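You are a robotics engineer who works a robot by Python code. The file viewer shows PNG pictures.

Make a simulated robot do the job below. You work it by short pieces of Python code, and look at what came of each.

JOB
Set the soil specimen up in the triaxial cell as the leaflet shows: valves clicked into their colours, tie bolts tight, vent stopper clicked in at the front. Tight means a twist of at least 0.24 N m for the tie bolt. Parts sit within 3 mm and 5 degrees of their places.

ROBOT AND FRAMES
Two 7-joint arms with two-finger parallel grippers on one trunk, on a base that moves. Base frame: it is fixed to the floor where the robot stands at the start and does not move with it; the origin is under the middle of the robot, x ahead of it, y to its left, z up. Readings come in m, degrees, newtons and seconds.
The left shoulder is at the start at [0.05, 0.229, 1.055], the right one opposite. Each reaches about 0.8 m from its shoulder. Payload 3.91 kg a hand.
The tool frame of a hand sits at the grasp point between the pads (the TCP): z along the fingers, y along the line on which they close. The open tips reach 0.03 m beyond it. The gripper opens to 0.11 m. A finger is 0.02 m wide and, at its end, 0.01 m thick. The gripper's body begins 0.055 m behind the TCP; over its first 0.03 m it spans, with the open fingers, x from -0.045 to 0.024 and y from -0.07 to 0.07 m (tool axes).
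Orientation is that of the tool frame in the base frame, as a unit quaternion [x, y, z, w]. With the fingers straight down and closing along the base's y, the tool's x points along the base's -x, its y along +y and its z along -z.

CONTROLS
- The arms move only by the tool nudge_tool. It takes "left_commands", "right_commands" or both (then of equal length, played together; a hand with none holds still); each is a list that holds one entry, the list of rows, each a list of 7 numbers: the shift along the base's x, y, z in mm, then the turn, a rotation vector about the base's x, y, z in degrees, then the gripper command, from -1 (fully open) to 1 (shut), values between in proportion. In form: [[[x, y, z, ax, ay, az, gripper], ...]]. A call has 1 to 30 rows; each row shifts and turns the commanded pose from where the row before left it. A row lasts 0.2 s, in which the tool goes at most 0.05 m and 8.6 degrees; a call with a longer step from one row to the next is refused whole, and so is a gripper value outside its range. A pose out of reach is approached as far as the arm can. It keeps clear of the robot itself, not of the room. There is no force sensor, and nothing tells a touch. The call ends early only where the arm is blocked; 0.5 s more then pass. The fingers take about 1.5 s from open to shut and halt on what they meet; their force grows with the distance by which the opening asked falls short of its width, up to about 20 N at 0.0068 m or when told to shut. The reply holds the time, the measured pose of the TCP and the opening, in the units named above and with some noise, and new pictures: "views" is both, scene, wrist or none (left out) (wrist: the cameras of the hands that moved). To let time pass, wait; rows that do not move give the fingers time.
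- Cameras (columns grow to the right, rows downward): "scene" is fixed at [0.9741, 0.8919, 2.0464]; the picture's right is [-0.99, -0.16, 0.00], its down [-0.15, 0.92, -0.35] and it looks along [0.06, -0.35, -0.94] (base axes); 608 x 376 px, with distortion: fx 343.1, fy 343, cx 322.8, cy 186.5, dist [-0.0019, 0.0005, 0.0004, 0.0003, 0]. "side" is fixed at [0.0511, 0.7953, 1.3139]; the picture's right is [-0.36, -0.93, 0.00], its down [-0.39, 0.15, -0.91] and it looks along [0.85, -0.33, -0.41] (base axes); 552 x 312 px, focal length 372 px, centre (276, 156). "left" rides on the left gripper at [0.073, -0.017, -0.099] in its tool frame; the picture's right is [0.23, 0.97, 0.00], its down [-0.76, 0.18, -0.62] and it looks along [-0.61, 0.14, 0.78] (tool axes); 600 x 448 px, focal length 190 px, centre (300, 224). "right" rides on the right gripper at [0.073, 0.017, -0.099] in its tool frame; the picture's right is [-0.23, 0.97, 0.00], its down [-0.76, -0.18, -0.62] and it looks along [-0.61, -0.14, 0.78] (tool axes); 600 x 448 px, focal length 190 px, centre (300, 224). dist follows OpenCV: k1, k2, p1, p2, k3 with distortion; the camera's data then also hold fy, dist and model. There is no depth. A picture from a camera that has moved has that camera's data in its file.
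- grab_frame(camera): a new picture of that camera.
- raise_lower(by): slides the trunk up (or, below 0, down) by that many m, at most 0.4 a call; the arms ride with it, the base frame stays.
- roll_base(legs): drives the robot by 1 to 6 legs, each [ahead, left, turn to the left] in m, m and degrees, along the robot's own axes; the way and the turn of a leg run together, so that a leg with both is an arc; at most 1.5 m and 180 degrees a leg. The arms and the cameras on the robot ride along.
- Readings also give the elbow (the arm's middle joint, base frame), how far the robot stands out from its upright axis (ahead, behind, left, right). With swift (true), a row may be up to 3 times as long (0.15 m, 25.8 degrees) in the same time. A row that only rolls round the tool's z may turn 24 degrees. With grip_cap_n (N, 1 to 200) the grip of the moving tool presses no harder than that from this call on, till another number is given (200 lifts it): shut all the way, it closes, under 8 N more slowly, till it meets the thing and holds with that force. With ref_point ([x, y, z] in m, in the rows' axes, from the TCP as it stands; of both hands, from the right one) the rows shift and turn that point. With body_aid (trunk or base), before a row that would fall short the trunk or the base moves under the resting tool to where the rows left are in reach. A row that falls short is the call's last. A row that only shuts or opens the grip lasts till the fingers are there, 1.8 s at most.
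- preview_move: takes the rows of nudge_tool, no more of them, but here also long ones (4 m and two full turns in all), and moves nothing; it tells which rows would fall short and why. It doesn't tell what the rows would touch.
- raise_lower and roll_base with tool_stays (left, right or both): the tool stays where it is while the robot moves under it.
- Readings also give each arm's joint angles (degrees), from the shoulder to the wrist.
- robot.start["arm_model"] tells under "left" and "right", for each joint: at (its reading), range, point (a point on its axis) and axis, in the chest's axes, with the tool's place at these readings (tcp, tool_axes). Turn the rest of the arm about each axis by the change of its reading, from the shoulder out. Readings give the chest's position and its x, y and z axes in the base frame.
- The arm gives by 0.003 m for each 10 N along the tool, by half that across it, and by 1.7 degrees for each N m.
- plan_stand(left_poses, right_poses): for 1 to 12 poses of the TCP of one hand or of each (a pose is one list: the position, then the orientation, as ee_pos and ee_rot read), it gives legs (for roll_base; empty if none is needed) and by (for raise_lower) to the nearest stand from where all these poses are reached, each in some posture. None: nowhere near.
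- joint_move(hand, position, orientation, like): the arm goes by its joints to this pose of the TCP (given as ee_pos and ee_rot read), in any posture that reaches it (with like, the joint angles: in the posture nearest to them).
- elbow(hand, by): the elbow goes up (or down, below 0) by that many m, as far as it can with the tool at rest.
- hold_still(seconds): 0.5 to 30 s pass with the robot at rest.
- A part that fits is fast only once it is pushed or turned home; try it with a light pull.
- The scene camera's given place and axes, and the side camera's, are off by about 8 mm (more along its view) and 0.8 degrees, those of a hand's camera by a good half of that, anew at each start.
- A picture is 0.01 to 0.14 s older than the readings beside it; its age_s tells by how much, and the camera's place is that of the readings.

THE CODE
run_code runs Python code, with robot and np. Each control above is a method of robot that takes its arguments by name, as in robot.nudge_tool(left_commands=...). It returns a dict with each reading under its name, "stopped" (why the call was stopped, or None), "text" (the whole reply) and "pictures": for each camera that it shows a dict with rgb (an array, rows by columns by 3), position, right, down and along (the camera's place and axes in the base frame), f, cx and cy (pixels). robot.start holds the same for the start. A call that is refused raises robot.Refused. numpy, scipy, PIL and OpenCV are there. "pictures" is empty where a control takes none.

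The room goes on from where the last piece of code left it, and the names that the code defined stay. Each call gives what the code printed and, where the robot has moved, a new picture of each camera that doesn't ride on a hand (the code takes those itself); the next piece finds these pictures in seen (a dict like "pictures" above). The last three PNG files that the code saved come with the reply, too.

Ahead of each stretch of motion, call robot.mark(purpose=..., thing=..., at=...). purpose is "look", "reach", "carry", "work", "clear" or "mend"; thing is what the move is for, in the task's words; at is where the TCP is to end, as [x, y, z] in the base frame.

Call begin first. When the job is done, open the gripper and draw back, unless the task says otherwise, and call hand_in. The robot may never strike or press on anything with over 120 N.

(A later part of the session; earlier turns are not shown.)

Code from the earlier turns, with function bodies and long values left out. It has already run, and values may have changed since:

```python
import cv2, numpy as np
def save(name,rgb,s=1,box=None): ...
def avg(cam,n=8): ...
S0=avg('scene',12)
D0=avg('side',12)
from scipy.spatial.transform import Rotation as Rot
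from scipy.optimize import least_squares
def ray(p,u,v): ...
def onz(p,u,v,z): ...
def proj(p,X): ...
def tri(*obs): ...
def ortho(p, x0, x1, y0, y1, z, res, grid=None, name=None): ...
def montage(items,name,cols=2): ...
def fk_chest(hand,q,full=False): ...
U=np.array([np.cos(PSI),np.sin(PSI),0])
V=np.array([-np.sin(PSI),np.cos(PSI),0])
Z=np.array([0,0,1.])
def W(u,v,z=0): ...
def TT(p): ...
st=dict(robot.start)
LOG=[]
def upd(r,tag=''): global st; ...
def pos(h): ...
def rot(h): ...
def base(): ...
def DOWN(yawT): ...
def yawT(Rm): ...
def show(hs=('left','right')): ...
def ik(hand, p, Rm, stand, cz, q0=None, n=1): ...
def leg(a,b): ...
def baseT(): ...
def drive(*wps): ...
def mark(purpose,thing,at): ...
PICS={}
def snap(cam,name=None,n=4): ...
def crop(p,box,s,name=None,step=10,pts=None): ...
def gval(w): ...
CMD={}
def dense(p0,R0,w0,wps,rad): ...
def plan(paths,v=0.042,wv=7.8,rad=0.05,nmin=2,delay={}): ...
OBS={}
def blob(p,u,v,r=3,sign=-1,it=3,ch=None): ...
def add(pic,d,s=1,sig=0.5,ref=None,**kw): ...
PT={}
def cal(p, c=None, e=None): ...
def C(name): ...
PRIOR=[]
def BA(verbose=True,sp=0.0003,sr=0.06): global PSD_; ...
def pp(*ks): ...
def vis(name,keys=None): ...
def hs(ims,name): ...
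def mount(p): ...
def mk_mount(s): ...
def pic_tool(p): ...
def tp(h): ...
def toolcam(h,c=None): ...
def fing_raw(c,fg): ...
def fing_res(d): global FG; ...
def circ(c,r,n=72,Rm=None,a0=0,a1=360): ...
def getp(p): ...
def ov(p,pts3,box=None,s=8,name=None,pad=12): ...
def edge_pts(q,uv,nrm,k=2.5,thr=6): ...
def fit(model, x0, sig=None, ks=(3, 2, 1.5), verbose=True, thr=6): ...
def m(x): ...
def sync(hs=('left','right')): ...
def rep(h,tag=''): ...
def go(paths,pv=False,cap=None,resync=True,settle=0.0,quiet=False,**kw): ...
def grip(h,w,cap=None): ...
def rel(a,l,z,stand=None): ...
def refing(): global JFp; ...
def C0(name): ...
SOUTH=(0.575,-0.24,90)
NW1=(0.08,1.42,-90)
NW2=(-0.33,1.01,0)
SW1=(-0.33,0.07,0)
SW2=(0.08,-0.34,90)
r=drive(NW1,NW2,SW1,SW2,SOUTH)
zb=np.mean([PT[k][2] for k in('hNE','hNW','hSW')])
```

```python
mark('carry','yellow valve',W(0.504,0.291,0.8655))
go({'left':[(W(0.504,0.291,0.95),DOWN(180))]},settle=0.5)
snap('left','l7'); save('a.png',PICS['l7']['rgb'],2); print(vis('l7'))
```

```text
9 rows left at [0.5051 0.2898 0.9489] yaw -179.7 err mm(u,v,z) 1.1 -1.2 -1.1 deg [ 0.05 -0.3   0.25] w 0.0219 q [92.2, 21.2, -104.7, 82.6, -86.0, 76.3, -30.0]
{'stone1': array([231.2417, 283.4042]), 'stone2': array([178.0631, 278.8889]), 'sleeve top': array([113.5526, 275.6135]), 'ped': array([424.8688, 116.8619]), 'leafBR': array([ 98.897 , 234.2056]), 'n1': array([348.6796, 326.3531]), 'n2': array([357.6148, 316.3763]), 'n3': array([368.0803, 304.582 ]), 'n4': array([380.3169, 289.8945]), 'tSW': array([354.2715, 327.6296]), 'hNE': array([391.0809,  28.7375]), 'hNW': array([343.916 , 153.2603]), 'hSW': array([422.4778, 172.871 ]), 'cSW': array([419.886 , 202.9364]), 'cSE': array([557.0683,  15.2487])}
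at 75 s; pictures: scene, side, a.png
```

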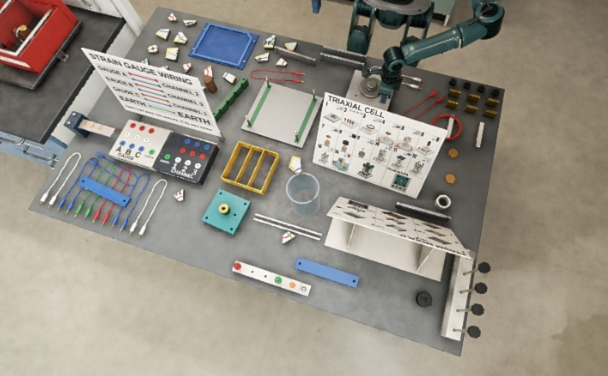

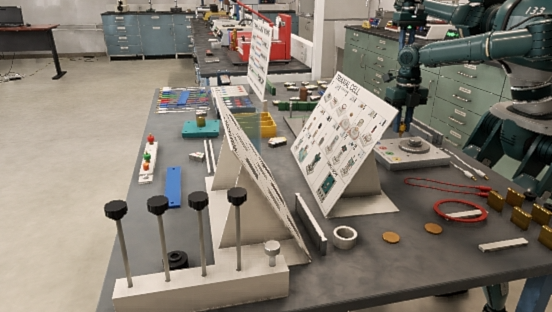

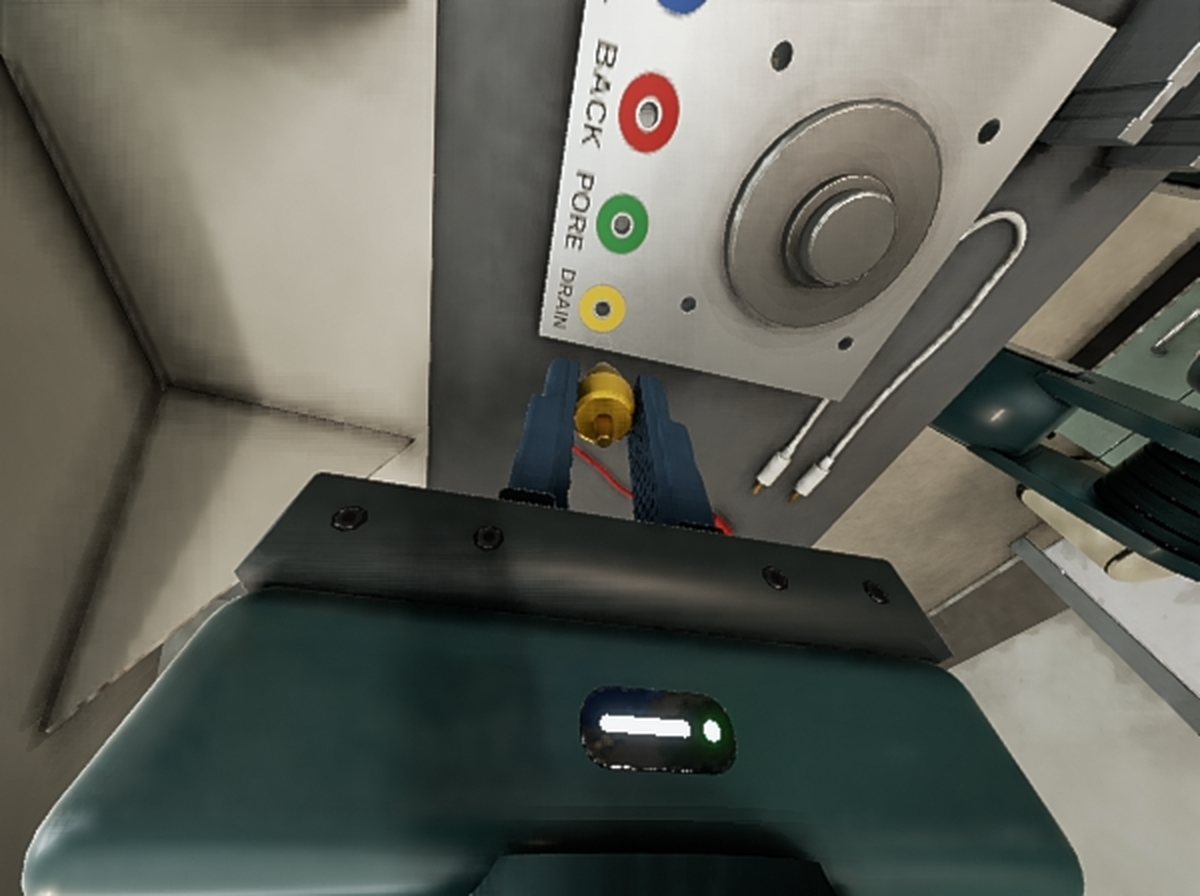

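```python
def cfit(pic,uv,z,r,key=None,sig=0.2,ks=(2.5,1.5,1.2),a0=0,a1=360,rs=0.003,q=None):
    q=C0(pic) if q is None else q; c=onz(q,*uv,z)
    x=fit(lambda x:[(q,circ([x[0],x[1],z],x[2],48,a0=a0,a1=a1))],[c[0],c[1],r],[.01,.01,rs],ks,False)
    X=np.array([x[0],x[1],z]); p=proj(q,X); print(pic,key,TT(X),'r %.4f'%x[2],p.round(2))
    if key: OBS[(pic,key)]=(*p,sig)
    return X,x[2]
for k,uv,r in(('Py',(301.2,154.2),.013),('Pg',(311,112),.013),('Pr',(324.5,56.5),.013),('hNE',(390.7,27.8),.0045),('hNW',(344,152),.0045),('hSW',(423,171.8),.0045),('hSE',(494.3,65.3),.0045)): cfit('l7',uv,0.828,r,k)
add('l7',{'cSW':(838,402),'cSE':(1117,28)},2,0.5)
PRIOR.append(lambda d:[(d[k][2]-d['hNW'][2])/0.0002 for k in('hNE','hSW','hSE','Py','Pg','Pr') ])
BA(False,sp=0.0007,sr=0.05); pp('hNE','hNW','hSW','hSE','Py','Pg','Pr')
X=onz(C0('l7'),*OBS[('l7','Py')][:2],PT['Py'][2])
go({'left':[(np.array([*X[:2],0.895]),DOWN(180))]},v=0.02,settle=0.5)
snap('left','l8')
hs([ov(C0('l8'),[circ(X,0.013),X[None]],(265,140,345,240),8),crop(PICS['l5'],(265,140,345,240),8)],'a.png')
```

```text
l7 Py [0.5065 0.2899 0.828 ] r 0.0134 [301.15 154.34]
l7 Pg [0.5499 0.2901 0.828 ] r 0.0134 [311.16 112.68]
l7 Pr [0.5937 0.2902 0.828 ] r 0.0133 [324.39  57.38]
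l7 hNE [0.6239 0.2425 0.828 ] r 0.0043 [390.96  28.23]
l7 hNW [0.5205 0.2421 0.828 ] r 0.0042 [344.24 152.24]
l7 hSW [0.5208 0.1388 0.828 ] r 0.0041 [422.7  171.83]
l7 hSE [0.6244 0.139  0.828 ] r 0.0042 [494.42  65.76]
hNE [0.6238 0.2419 0.8266] +- [0.6 0.7 1.3]
hNW [0.5198 0.2415 0.8266] +- [0.6 0.7 1.3]
hSW [0.5202 0.1376 0.8266] +- [0.7 0.9 1.3]
hSE [0.6244 0.1378 0.8266] +- [0.7 1.  1.3]
Py [0.5056 0.2896 0.8266] +- [0.6 0.6 1.3]
Pg [0.5494 0.2898 0.8266] +- [0.6 0.6 1.3]
Pr [0.5935 0.29   0.8266] +- [0.6 0.6 1.3]
5 rows left at [0.5052 0.2923 0.8951] yaw 179.7 err mm(u,v,z) -0.8 2.5 0.1 deg [-0.03  0.21 -0.29] w 0.0219 q [86.9, 19.3, -106.9, 79.2, -89.5, 72.0, -30.8]
at 77 s; pictures: scene, side, a.png
```

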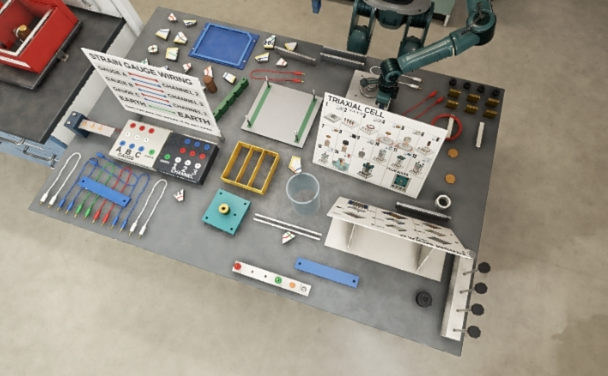

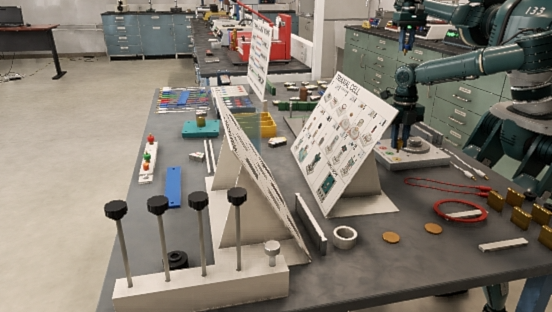

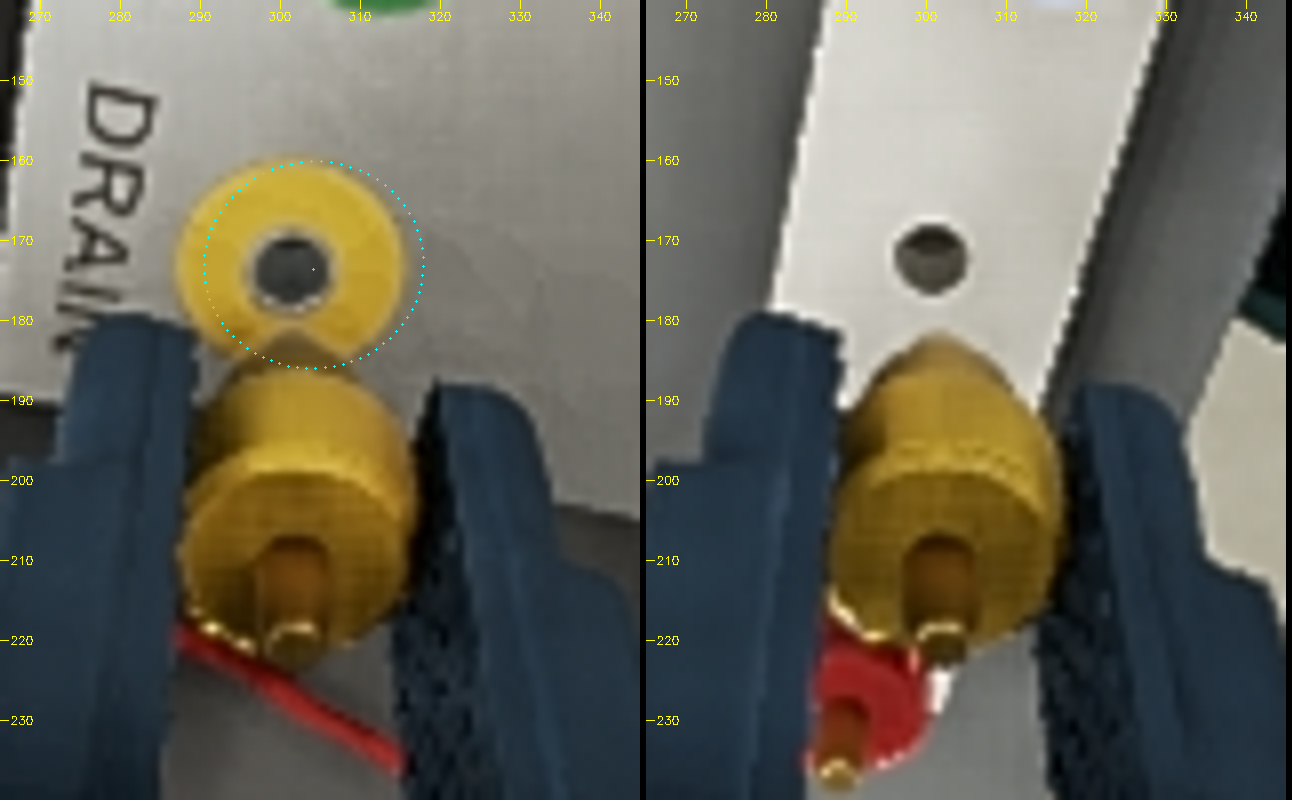

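```python
def tloc(h,uv,H):
    # point of the plane H beyond the TCP seen at pixel uv, in tool axes
    return onz(toolcam(h),*uv,H)
for k,uv,r in(('Py',(301.3,173.5),.0134),): cfit('l8',uv,0.827,r,k,a0=-100,a1=100)
print('valve nipple',tloc('left',(301.8,220.8),-0.0026)*1e3,'strip hole',tloc('left',OBS[('l5','hy')][:2],0.0723)*1e3,'port',tloc('left',OBS[('l8','Py')][:2],0.068)*1e3)
_go=go
def go(paths,**kw):
    kw.setdefault('resync',False); return _go(paths,**kw)
def shift(h,d,**kw):
    return go({h:[(CMD[h][0]+np.asarray(d,float),)]},**kw)
off=tloc('left',OBS[('l8','Py')][:2],0.068)-np.array([0.0002,0,0]); off[2]=0; d=CMD['left'][1].apply(off); print(d*1e3)
p0=CMD['left'][0]+d; p0[2]=0.880
mark('work','yellow valve',[*p0[:2],0.8645])
go({'left':[(p0,),(np.array([*p0[:2],0.866]),)]},v=0.006,rad=0.003)
snap('left','l9')
hs([crop(PICS['l9'],(255,140,355,250),7),crop(PICS['l4'],(255,140,355,250),7)],'a.png')
```

```text
l8 Py [0.505  0.2924 0.827 ] r 0.0134 [301.28 174.22]
valve nipple [-0.7242 -0.032  -2.6   ] strip hole [-0.1454 -0.6985 72.3   ] port [ 0.1086 -0.0823 68.    ]
[-0.0786  0.0946  0.    ]
7 rows left at [0.5063 0.2905 0.8687] yaw 179.8 err mm(u,v,z) 0.4 0.6 2.7 deg [-0.21  0.22 -0.22] w 0.0219 q [84.0, 18.2, -107.8, 76.6, -90.9, 69.8, -31.6]
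at 79 s; pictures: scene, side, a.png
```

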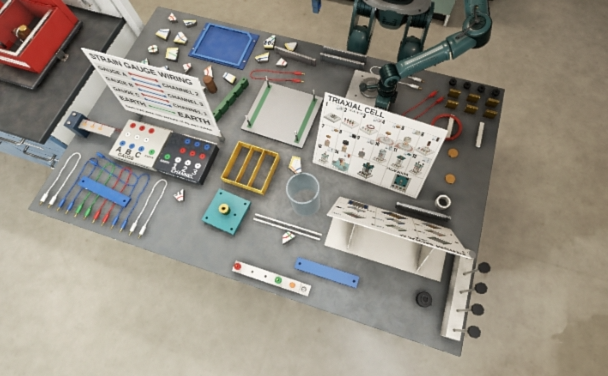

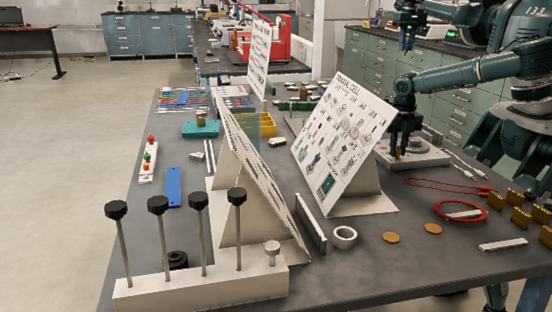

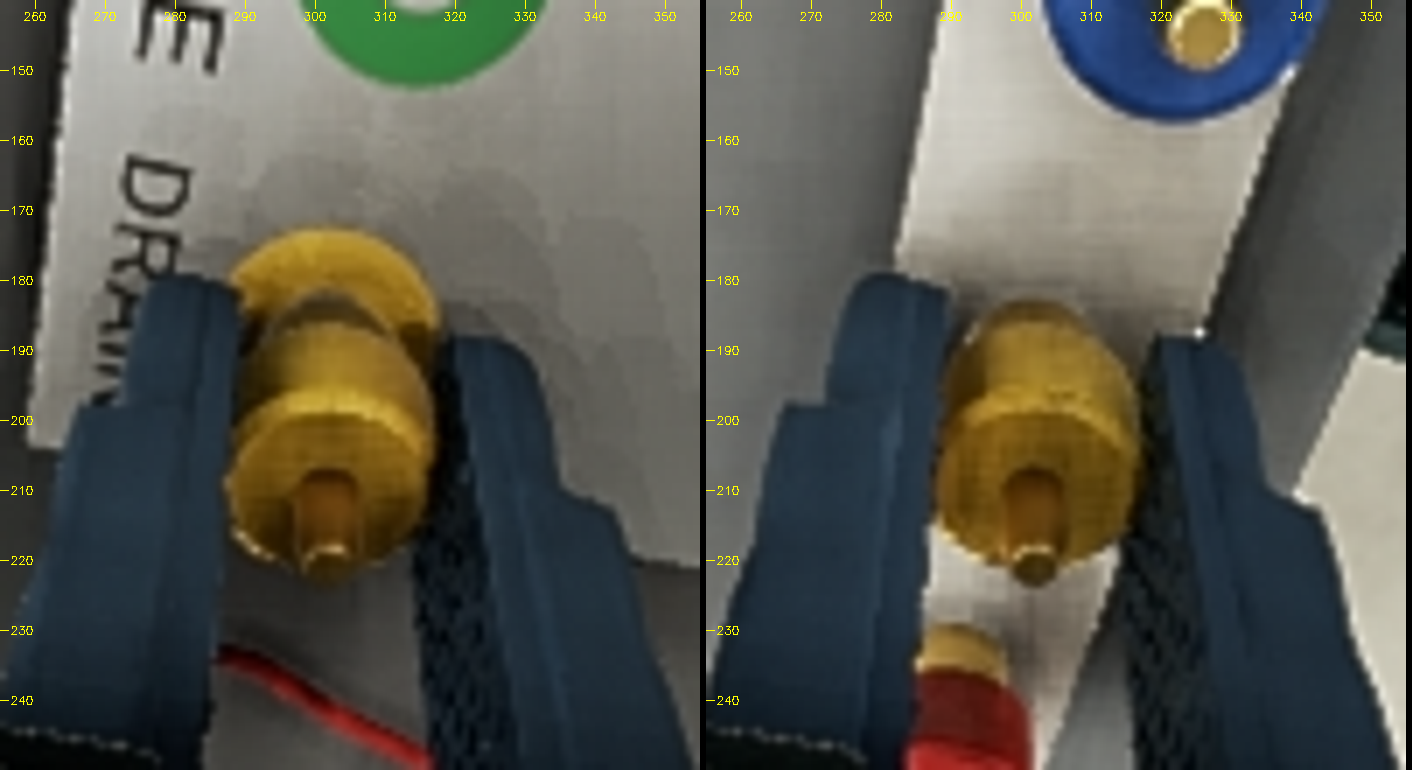

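```python
ZB=0.8266; CB=W(0.5721,0.1897,ZB); YB=np.radians(0.2)
def B(x,y,z=0): # cell base frame (mm): x east, y to the front (north)
    c,s=np.cos(YB),np.sin(YB); return CB+(U*(c*x-s*y)+V*(s*x+c*y)+Z*z)*1e-3
def toB(p):
    d=np.asarray(p)-CB; c,s=np.cos(YB),np.sin(YB); a,b=d@U,d@V; return np.array([c*a+s*b,-s*a+c*b,d[2]])*1e3
PORT={'yellow':(-66,100),'green':(-22,100),'red':(22,100),'blue':(66,100)}
HOLE={'NE':(52,52),'NW':(-52,52),'SW':(-52,-52),'SE':(52,-52)}
def freemask(h,w,held=0.014,zlow=0.05):
    # pixels not covered by the gripper or a small held part
    m=np.ones((448,600),np.uint8); q=toolcam(h)
    poly={'left':[(0,448),(0,400),(112,290),(155,232),(450,275),(480,330),(600,400),(600,448)],'right':[(0,448),(0,420),(95,355),(132,294),(456,248),(510,314),(600,400),(600,448)]}[h]
    cv2.fillPoly(m,[np.array(poly,np.int32)],0)
    for s in(-1,1):
        P=np.array([[x,s*(w/2+y),z] for x in(-.012,.012) for y,z in((-.001,.031),(.012,.031),(-.001,-.05),(.026,-.05),(.02,.005))])
        cv2.fillConvexPoly(m,cv2.convexHull(proj(q,P).round().astype(np.int32)),0)
    if held:
        P=np.array([[held*np.cos(a),held*np.sin(a),z] for a in np.linspace(0,6.28,20) for z in(-0.01,zlow)])
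        cv2.fillConvexPoly(m,cv2.convexHull(proj(q,P).round().astype(np.int32)),0)
    return cv2.erode(m,np.ones((3,3),np.uint8))
def moved(q,x):
    q=dict(q); t,_=pic_tool(q) if False else (q['position'],None); Rr=Rot.from_rotvec(x[3:6])
    q['position']=q['position']+x[:3]
    for k in('right','down','along'): q[k]=Rr.apply(q[k])
    return q
def posefit(name,curves,mask=None,ks=(4,2.5,1.5,1.2),sp=0.003,sr=0.25,x0=None,show_=None,thr=8):
    q0=C0(name); h=q0['cam']; x=np.zeros(6) if x0 is None else np.array(x0,float); sig=np.array([sp]*3+[np.radians(sr)]*3)
    if mask is None: mask=freemask(h,q0['w'])
    for k in ks:
        q=moved(q0,x); PP=[];TT_=[];NN=[]
        for P in curves:
            if np.any((P-q['position'])@q['along']<0.01): continue
            uv=proj(q,P); tg=np.gradient(uv,axis=0); tg/=np.linalg.norm(tg,axis=1,keepdims=True)+1e-12; n=np.stack([tg[:,1],-tg[:,0]],1)
            off,ok=edge_pts(q,uv,n,k,thr); ij=np.clip(uv.astype(int),0,[599,447]); ok&=mask[ij[:,1],ij[:,0]]>0
            PP.append(P[ok]);TT_.append((uv+n*off[:,None])[ok]);NN.append(n[ok])
        PP,TT_,NN=map(np.vstack,(PP,TT_,NN))
        def f(y):
            e=((proj(moved(q0,y),PP)-TT_)*NN).sum(1)/0.4; return np.r_[e/(1+(e/1.5)**2)**0.4/1.5,y/sig]
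        s=least_squares(f,x,x_scale=1e-3); x=s.x
    q=moved(q0,x); tc=toolcam(h); Mt=np.stack([tc['right'],tc['down'],tc['along']],1)
    Rm=Rot.from_matrix(np.stack([q['right'],q['down'],q['along']],1)@Mt.T); p=q['position']-Rm.apply(tc['position'])
    e=((proj(q,PP)-TT_)*NN).sum(1); z=Rm.as_matrix()[:,2]
    print(name,'TCP in base frame',toB(p).round(2),'tilt(u,v) %.2f %.2f'%(np.degrees(z@U),np.degrees(z@V)),'yaw %.2f'%yawT(Rm),'| read',toB(pic_tool(q0)[0]).round(1),'n',len(e),'med px %.2f'%np.median(np.abs(e)))
    PICS[name]['fit']=q; PICS[name]['ftcp']=(p,Rm)
    if show_: crop(q,(0,0,600,330),2.5,show_,20,proj(q,PP))
    return p,Rm
def basecurves(skip=()):
    c=[circ(B(*xy),0.01335,60) for k,xy in PORT.items() if k not in skip]+[circ(B(*xy),0.0042,24) for xy in HOLE.values()]
    return c
for n in('l7','l8','l9'): posefit(n,basecurves(),show_='a.png')
```

```text
l7 TCP in base frame [-66.4  100.19 121.99] tilt(u,v) 0.15 -0.02 yaw -179.83 | read [-65.9 101.9 125.4] n 286 med px 0.10
l8 TCP in base frame [-65.45 100.32  69.04] tilt(u,v) -0.31 -0.22 yaw 179.69 | read [-65.8 104.5  71.6] n 243 med px 0.13
l9 TCP in base frame [-65.31 100.35  42.39] tilt(u,v) -0.27 -0.37 yaw 179.73 | read [-64.7 102.6  45.2] n 187 med px 0.17
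at 79 s; pictures: a.png
```

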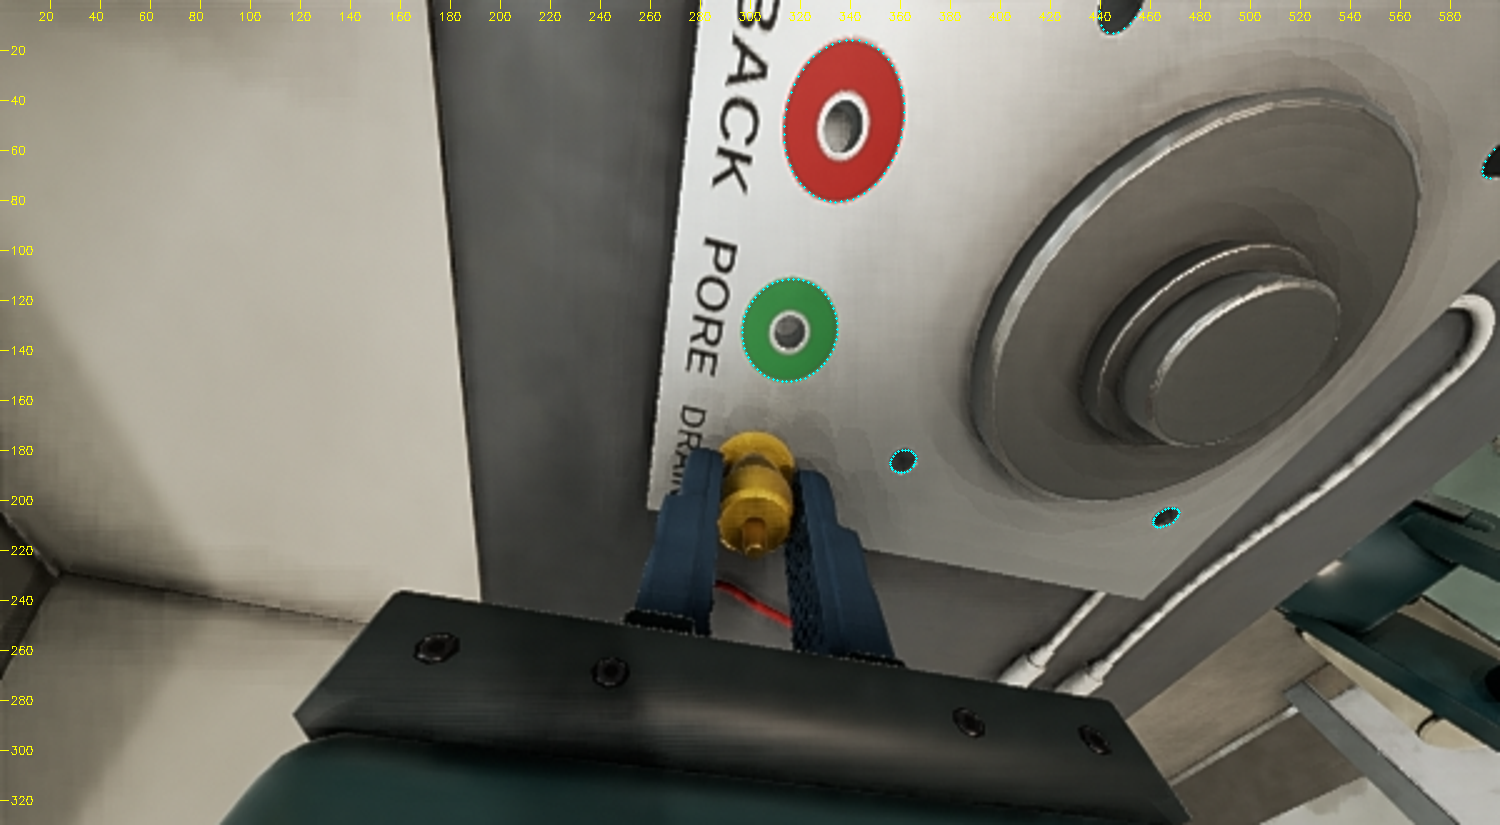

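```python
shift('left',[0,0,-0.007],v=0.003)
snap('left','l10'); posefit('l10',basecurves())
hs([crop(PICS['l10'],(255,140,355,250),7),crop(PICS['l9'],(255,140,355,250),7)],'a.png')
```

```text
4 rows left at [0.5059 0.2904 0.8653] yaw 179.9 err mm(u,v,z) -0.0 0.6 6.3 deg [-0.09  0.31 -0.06] w 0.0219 q [83.6, 18.0, -108.0, 76.3, -91.4, 69.5, -31.5]
l10 TCP in base frame [-65.23 100.24  38.16] tilt(u,v) -0.36 -0.27 yaw 179.77 | read [-65.1 102.6  41.8] n 178 med px 0.18
at 80 s; pictures: scene, side, a.png
```

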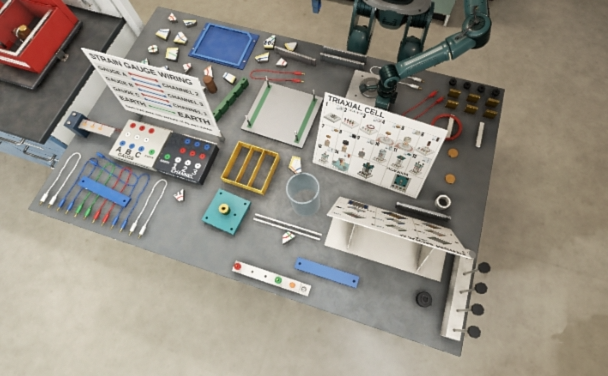

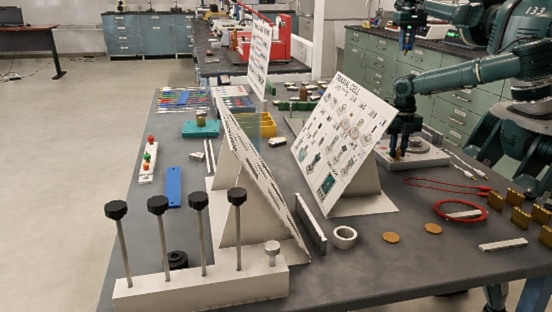

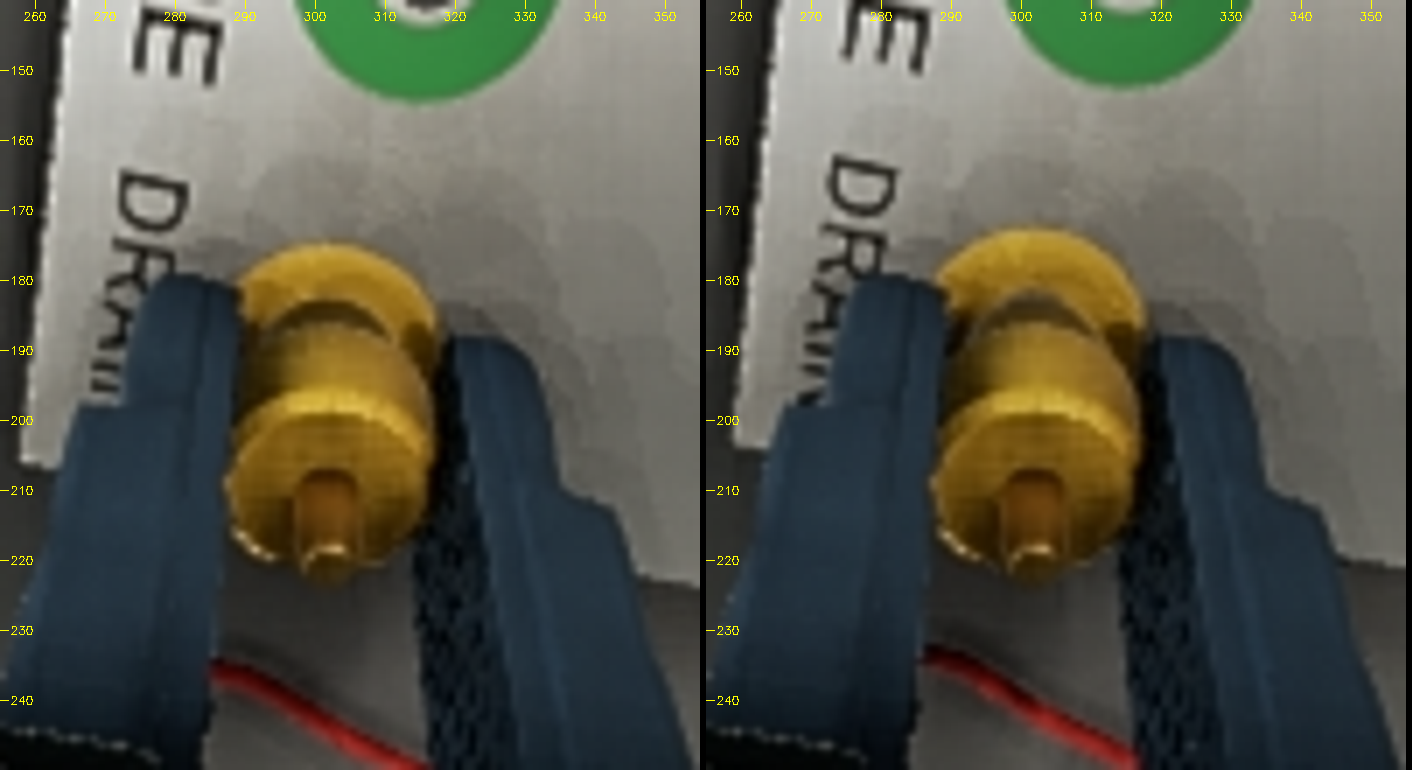

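```python
tc=toolcam('left'); a=np.radians(-13.14)
for z in(0.034,0.036,0.038,0.040): print(z,[proj(tc,np.array([r*np.cos(a),r*np.sin(a),z])).round(1) for r in(0.007,0.0075,0.008)])
shift('left',[0,0,0.0075],v=0.004)
snap('left','l11'); posefit('l11',basecurves())
hs([crop(PICS['l10'],(255,140,355,250),7),crop(PICS['l11'],(255,140,355,250),7)],'a.png')
```

```text
0.034 [array([301.7, 184.4]), array([301.7, 183.8]), array([301.7, 183.3])]
0.036 [array([301.7, 183.2]), array([301.7, 182.7]), array([301.7, 182.1])]
0.038 [array([301.7, 182.1]), array([301.7, 181.5]), array([301.7, 180.9])]
0.04 [array([301.7, 181. ]), array([301.7, 180.4]), array([301.7, 179.8])]
4 rows left at [0.5058 0.2905 0.8653] yaw 179.9 err mm(u,v,z) -0.1 0.6 -1.2 deg [-0.1   0.27 -0.11] w 0.0219 q [83.7, 18.2, -108.0, 76.7, -91.4, 69.4, -31.3]
l11 TCP in base frame [-65.24 100.2   38.21] tilt(u,v) -0.35 -0.25 yaw 179.73 | read [-65.1 102.6  41.8] n 178 med px 0.18
at 81 s; pictures: scene, side, a.png
```

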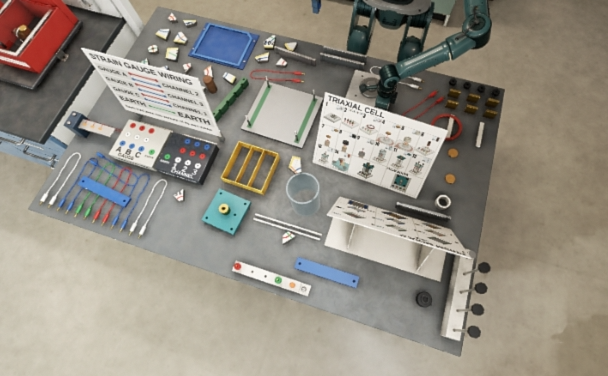

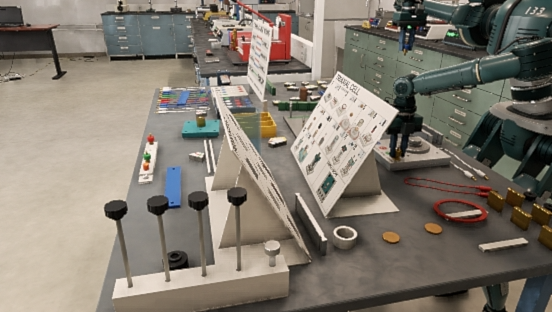

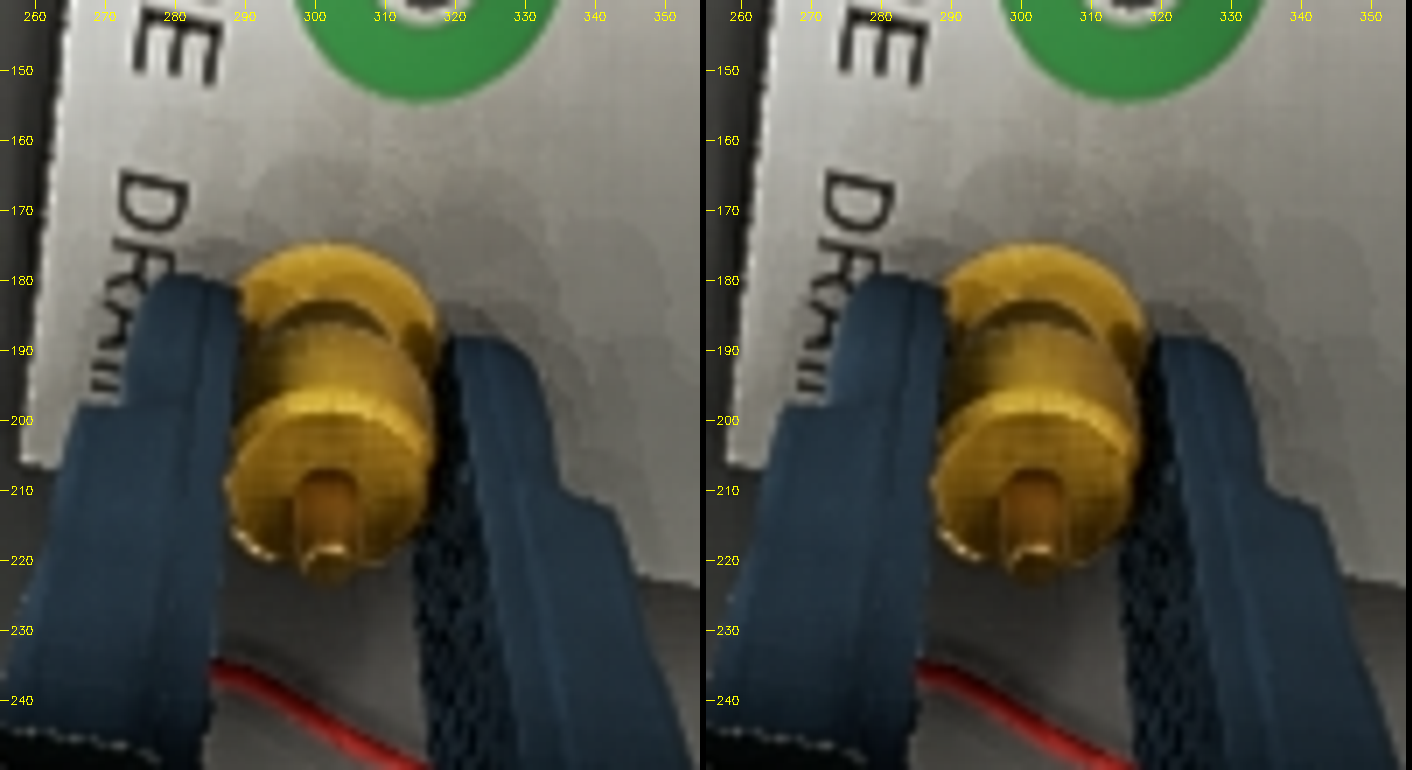

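```python
shift('left',[0,0,-0.0115],v=0.005)
snap('left','l12'); posefit('l12',basecurves())
hs([crop(PICS['l10'],(275,160,330,230),11),crop(PICS['l12'],(275,160,330,230),11)],'a.png')
```

```text
4 rows left at [0.507  0.2904 0.8633] yaw 179.8 err mm(u,v,z) 1.1 0.6 8.3 deg [-0.08  0.08 -0.19] w 0.0219 q [83.3, 18.0, -107.9, 76.2, -91.5, 69.2, -31.6]
l12 TCP in base frame [-65.32 100.18  36.88] tilt(u,v) -0.23 -0.16 yaw 179.76 | read [-64.  102.6  39.8] n 177 med px 0.17
at 82 s; pictures: scene, side, a.png
```

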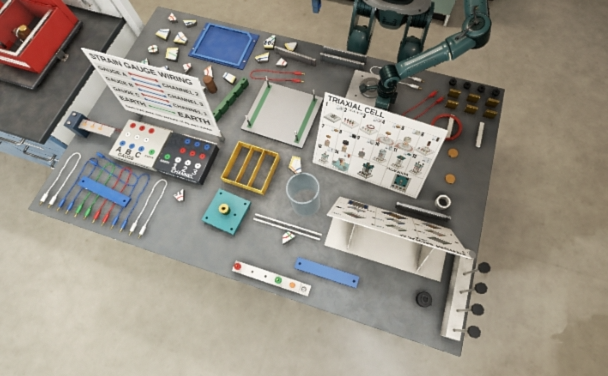

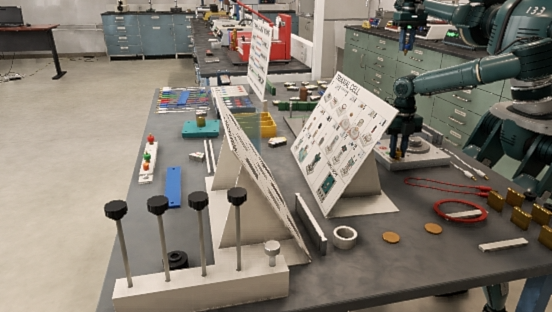

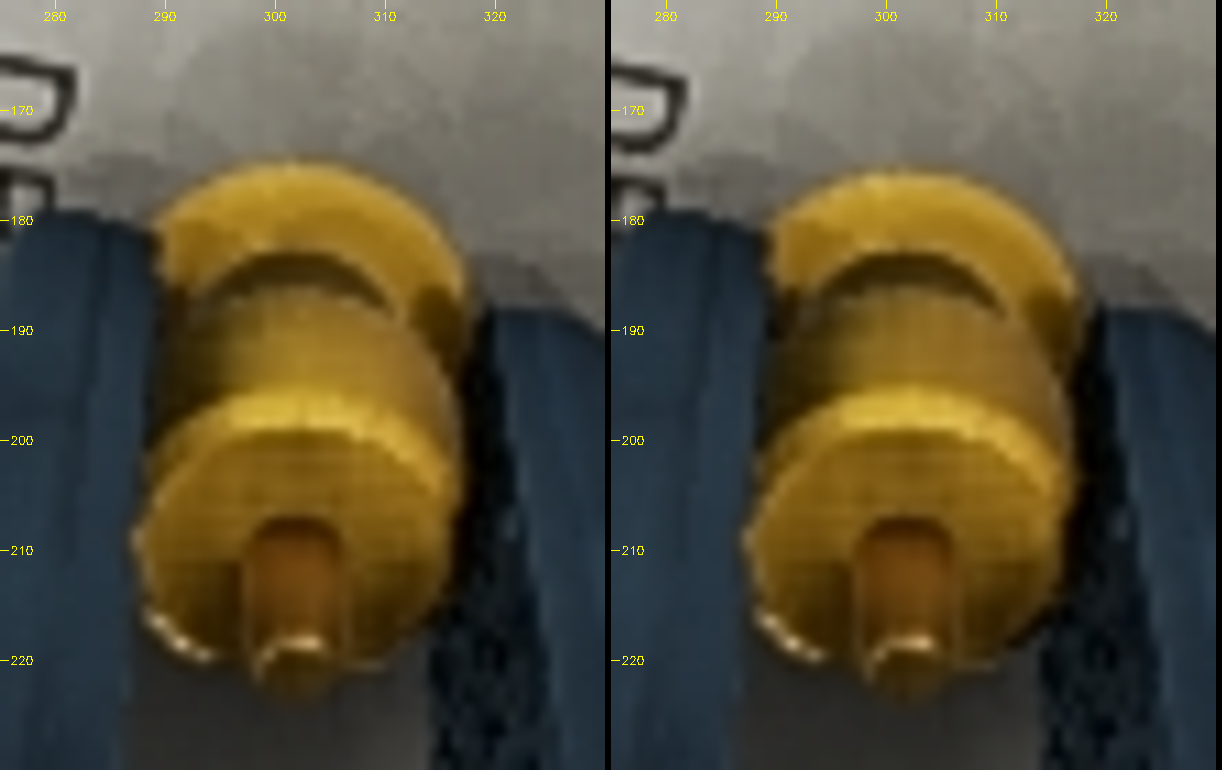

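```python
shift('left',[0,0,-0.004],v=0.003)
snap('left','l13'); posefit('l13',basecurves())
hs([crop(PICS['l12'],(275,160,330,230),11),crop(PICS['l13'],(275,160,330,230),11)],'a.png')
```

```text
3 rows left at [0.5071 0.2905 0.8632] yaw 179.8 err mm(u,v,z) 1.2 0.6 12.2 deg [-0.    0.16 -0.17] w 0.022 q [83.3, 17.9, -107.9, 76.0, -91.6, 69.3, -31.6]
l13 TCP in base frame [-65.25 100.23  36.81] tilt(u,v) -0.30 -0.10 yaw 179.77 | read [-63.9 102.6  39.7] n 177 med px 0.17
at 83 s; pictures: scene, side, a.png
```

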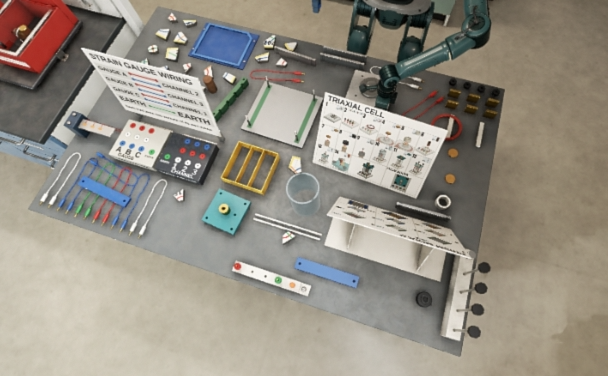

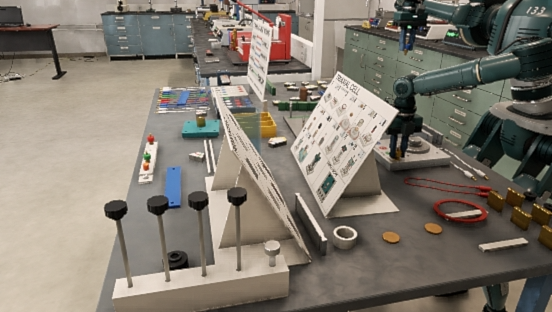

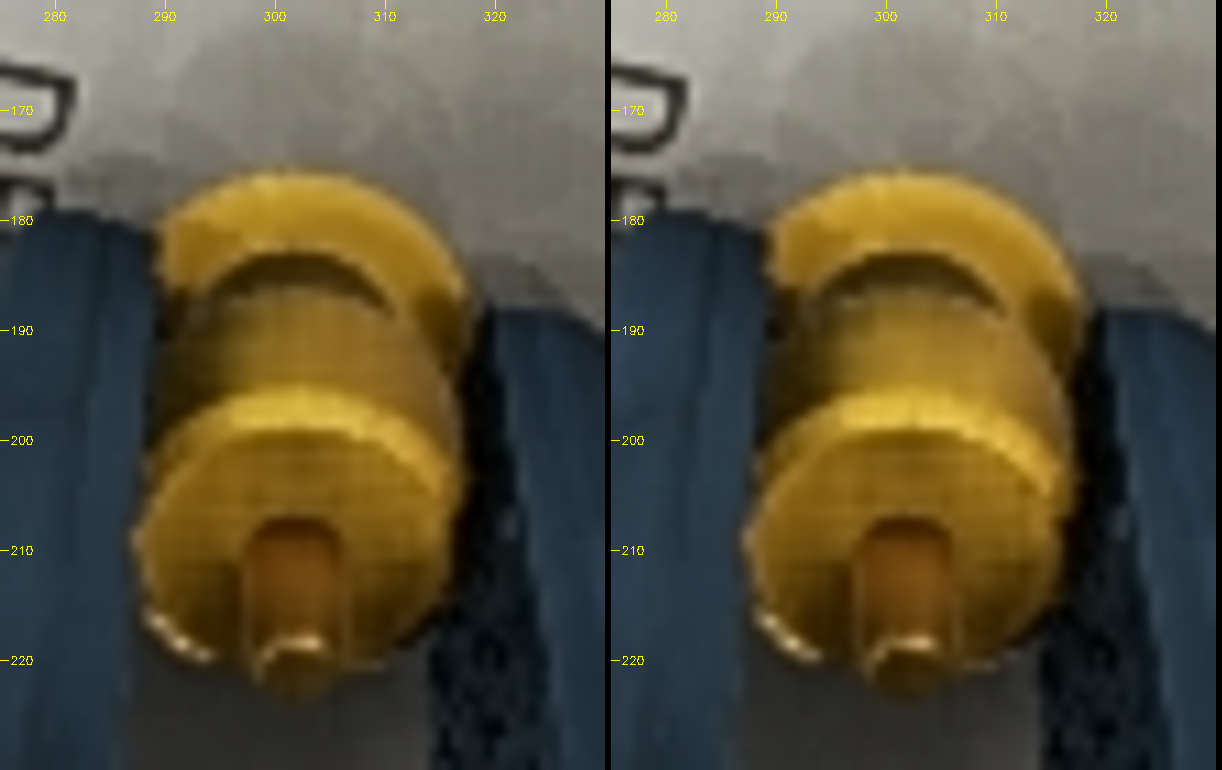

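```python
for tag,r in LOG[-10:]: print(tag,r['time_s'],r['chest position'],r['chest axes'][2],r['left_ee_pos'],r['left_elbow'],r['right_ee_pos'],r['left_gripper_width'])
print(st['text'])
```

```text
drive 72.6 [0.9052, -0.4288, 1.2033] [-0.0002, 0.0004, 1.0] [0.7088, -0.0715, 1.1318] [0.4353, -0.1802, 1.2765] [1.1846, -0.1322, 1.13] 0.0219
go 74.8 [0.9067, -0.4286, 1.2014] [0.0, 0.0001, 1.0] [0.8947, 0.0833, 0.9483] [0.6292, -0.0465, 1.207] [1.1847, -0.1325, 1.1301] 0.0219
 75.3 [0.9068, -0.4286, 1.2014] [0.0, 0.0, 1.0] [0.8946, 0.0832, 0.9485] [0.6292, -0.0465, 1.207] [1.1848, -0.1325, 1.1301] 0.0219
go 76.7 [0.9068, -0.4286, 1.2014] [0.0, 0.0001, 1.0] [0.8942, 0.0818, 0.8963] [0.6404, -0.0455, 1.1803] [1.1848, -0.1325, 1.1301] 0.0219
 77.2 [0.9068, -0.4286, 1.2014] [0.0, 0.0, 1.0] [0.8942, 0.0817, 0.8964] [0.6357, -0.0434, 1.18] [1.1848, -0.1325, 1.1301] 0.0219
go 78.8 [0.9056, -0.4305, 1.2021] [0.0, -0.0009, 1.0] [0.8949, 0.0837, 0.8704] [0.6443, -0.0452, 1.1677] [1.1862, -0.1329, 1.1299] 0.0219
go 79.9 [0.9056, -0.4304, 1.202] [-0.0001, -0.0009, 1.0] [0.8952, 0.083, 0.8658] [0.6439, -0.0463, 1.1634] [1.1862, -0.1329, 1.1298] 0.0219
go 80.8 [0.9042, -0.429, 1.202] [0.0001, 0.0003, 1.0] [0.8952, 0.083, 0.8658] [0.6433, -0.0461, 1.1625] [1.1864, -0.1328, 1.1318] 0.0219
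go 81.8 [0.9049, -0.4306, 1.2028] [-0.0001, -0.0014, 1.0] [0.8945, 0.0831, 0.8635] [0.6475, -0.0426, 1.1628] [1.1866, -0.1332, 1.1297] 0.0219
go 82.5 [0.905, -0.4309, 1.2018] [-0.0002, -0.0022, 1.0] [0.8946, 0.0831, 0.8634] [0.6475, -0.0426, 1.1628] [1.1842, -0.1344, 1.1308] 0.022
time_s: 82.5
left_ee_pos: [0.8946, 0.0831, 0.8634]
left_ee_rot: [0.997, -0.073, -0.001, 0.0]
left_gripper_width: 0.022
left_joint angles: [83.3, 17.9, -107.9, 76.0, -91.6, 69.3, -31.6]
left_elbow: [0.6475, -0.0426, 1.1628]
right_ee_pos: [1.1842, -0.1344, 1.1308]
right_ee_rot: [0.06, 0.998, 0.0, 0.001]
right_gripper_width: 0.0217
right_joint angles: [109.8, 63.9, -86.6, 127.6, -69.8, 101.4, -24.7]
right_elbow: [1.4233, -0.3012, 1.2549]
left joints allow a turn about the tool's z of: [140.0, -200.0]
trunk travel left (down, up): [-0.424, 0.079]
robot x, y, heading: [0.9068, -0.43, 82.8]
stands out: [0.563, 0.295, 0.377, 0.559]
chest position: [0.905, -0.4309, 1.2018]
chest axes: [[0.1295, 0.9916, 0.0022], [-0.9916, 0.1295, 0.0001], [-0.0002, -0.0022, 1.0]]
at 83 s; pictures: none, as the robot has not moved
```

```python
shift('left',[0,0,0.0155],v=0.006)
snap('left','l14'); posefit('l14',basecurves()); print(st['chest axes'][2])
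hs([crop(PICS['l13'],(275,160,330,230),11),crop(PICS['l14'],(275,160,330,230),11)],'a.png')
```

```text
5 rows left at [0.507  0.2906 0.8632] yaw 179.7 err mm(u,v,z) 1.1 0.7 -3.3 deg [-0.11  0.01 -0.29] w 0.0213 q [83.5, 18.3, -107.9, 76.8, -91.6, 69.2, -31.4]
l14 TCP in base frame [-65.32 100.27  36.79] tilt(u,v) -0.15 -0.16 yaw 179.65 | read [-64.  102.7  39.8] n 177 med px 0.17
[0.0002, 0.0006, 1.0]
at 84 s; pictures: scene, side, a.png
```

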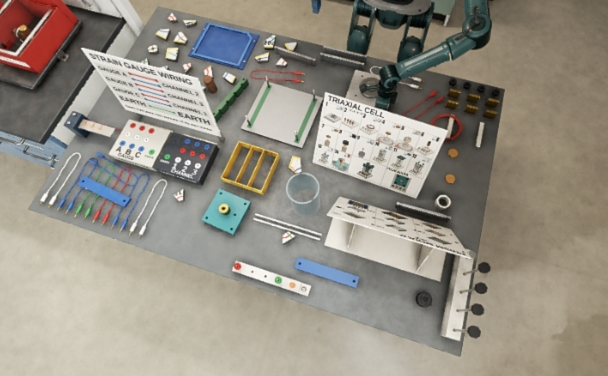

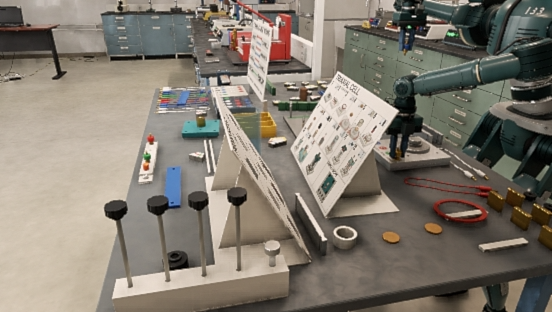

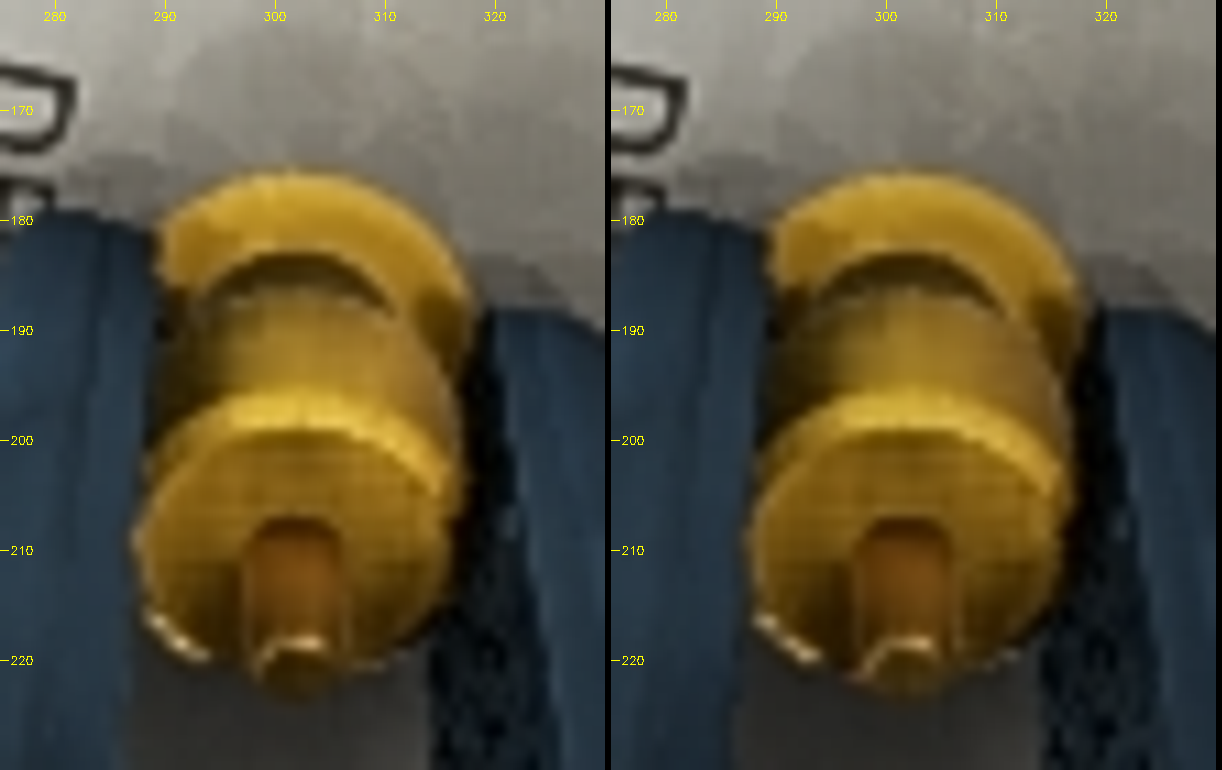

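```python
def carry_cmd(b0,b1,hs=('left','right')):
    Rz=Rot.from_euler('z',b1[2]-b0[2],degrees=True)
    for h in hs:
        p,Rr=CMD[h]; CMD[h]=(Rz.apply(p-[b0[0],b0[1],0])+[b1[0],b1[1],0],Rz*Rr)
bs=[r['robot x, y, heading'] for t,r in LOG]; i=[k for k,(t,r) in enumerate(LOG) if t=='drive'][-1]
carry_cmd(bs[i-1],bs[i],('right',)); rep('right')
_drive=drive
def drive(*w):
    b0=base(); r=_drive(*w); carry_cmd(b0,base()); return r
mark('clear','yellow valve',rel(0.33,0.24,1.13))
grip('left',0.04)
mark('carry','blue valve',B(66,100,37))
go({'left':[(CMD['left'][0]+Z*0.09,),(rel(0.33,0.24,1.13),)],'right':[(B(66,100,110),None),(B(66,100,68),DOWN(0))]},delay={'right':3},rad=0.03,settle=0.5)
snap('right','r7')
p,Rm=posefit('r7',basecurves(('yellow',)),show_='a.png')
```

```text
right at [0.8229 0.1219 1.1308] yaw 1.6 err mm(u,v,z) -2.0 1.5 0.8 deg [-0.21  0.05 -0.22] w 0.0217 q [109.9, 63.8, -86.6, 127.5, -69.7, 101.5, -24.7]
grip left at [0.5049 0.2913 0.8677] yaw 179.7 err mm(u,v,z) -1.0 1.4 1.2 deg [-0.05  0.09 -0.27] w 0.0398 q [83.8, 18.5, -107.7, 77.0, -91.5, 69.5, -31.4]
13 rows left at [0.343  0.1126 1.1309] yaw 179.8 err mm(u,v,z) -1.9 1.6 0.9 deg [-0.19  0.08 -0.19] w 0.0398 q [117.9, 64.3, -96.0, 127.8, -68.6, 97.8, -26.8]
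13 rows right at [0.635  0.2921 0.8963] yaw -0.4 err mm(u,v,z) -2.7 2.1 1.7 deg [ 0.15 -0.21 -0.37] w 0.0217 q [83.1, 16.7, -101.6, 77.6, -93.8, 75.6, -26.8]
r7 TCP in base frame [63.13 98.72 69.13] tilt(u,v) 0.17 -0.01 yaw -0.33 | read [ 62.6 105.3  64.3] n 241 med px 0.17
at 88 s; pictures: scene, side, a.png
```

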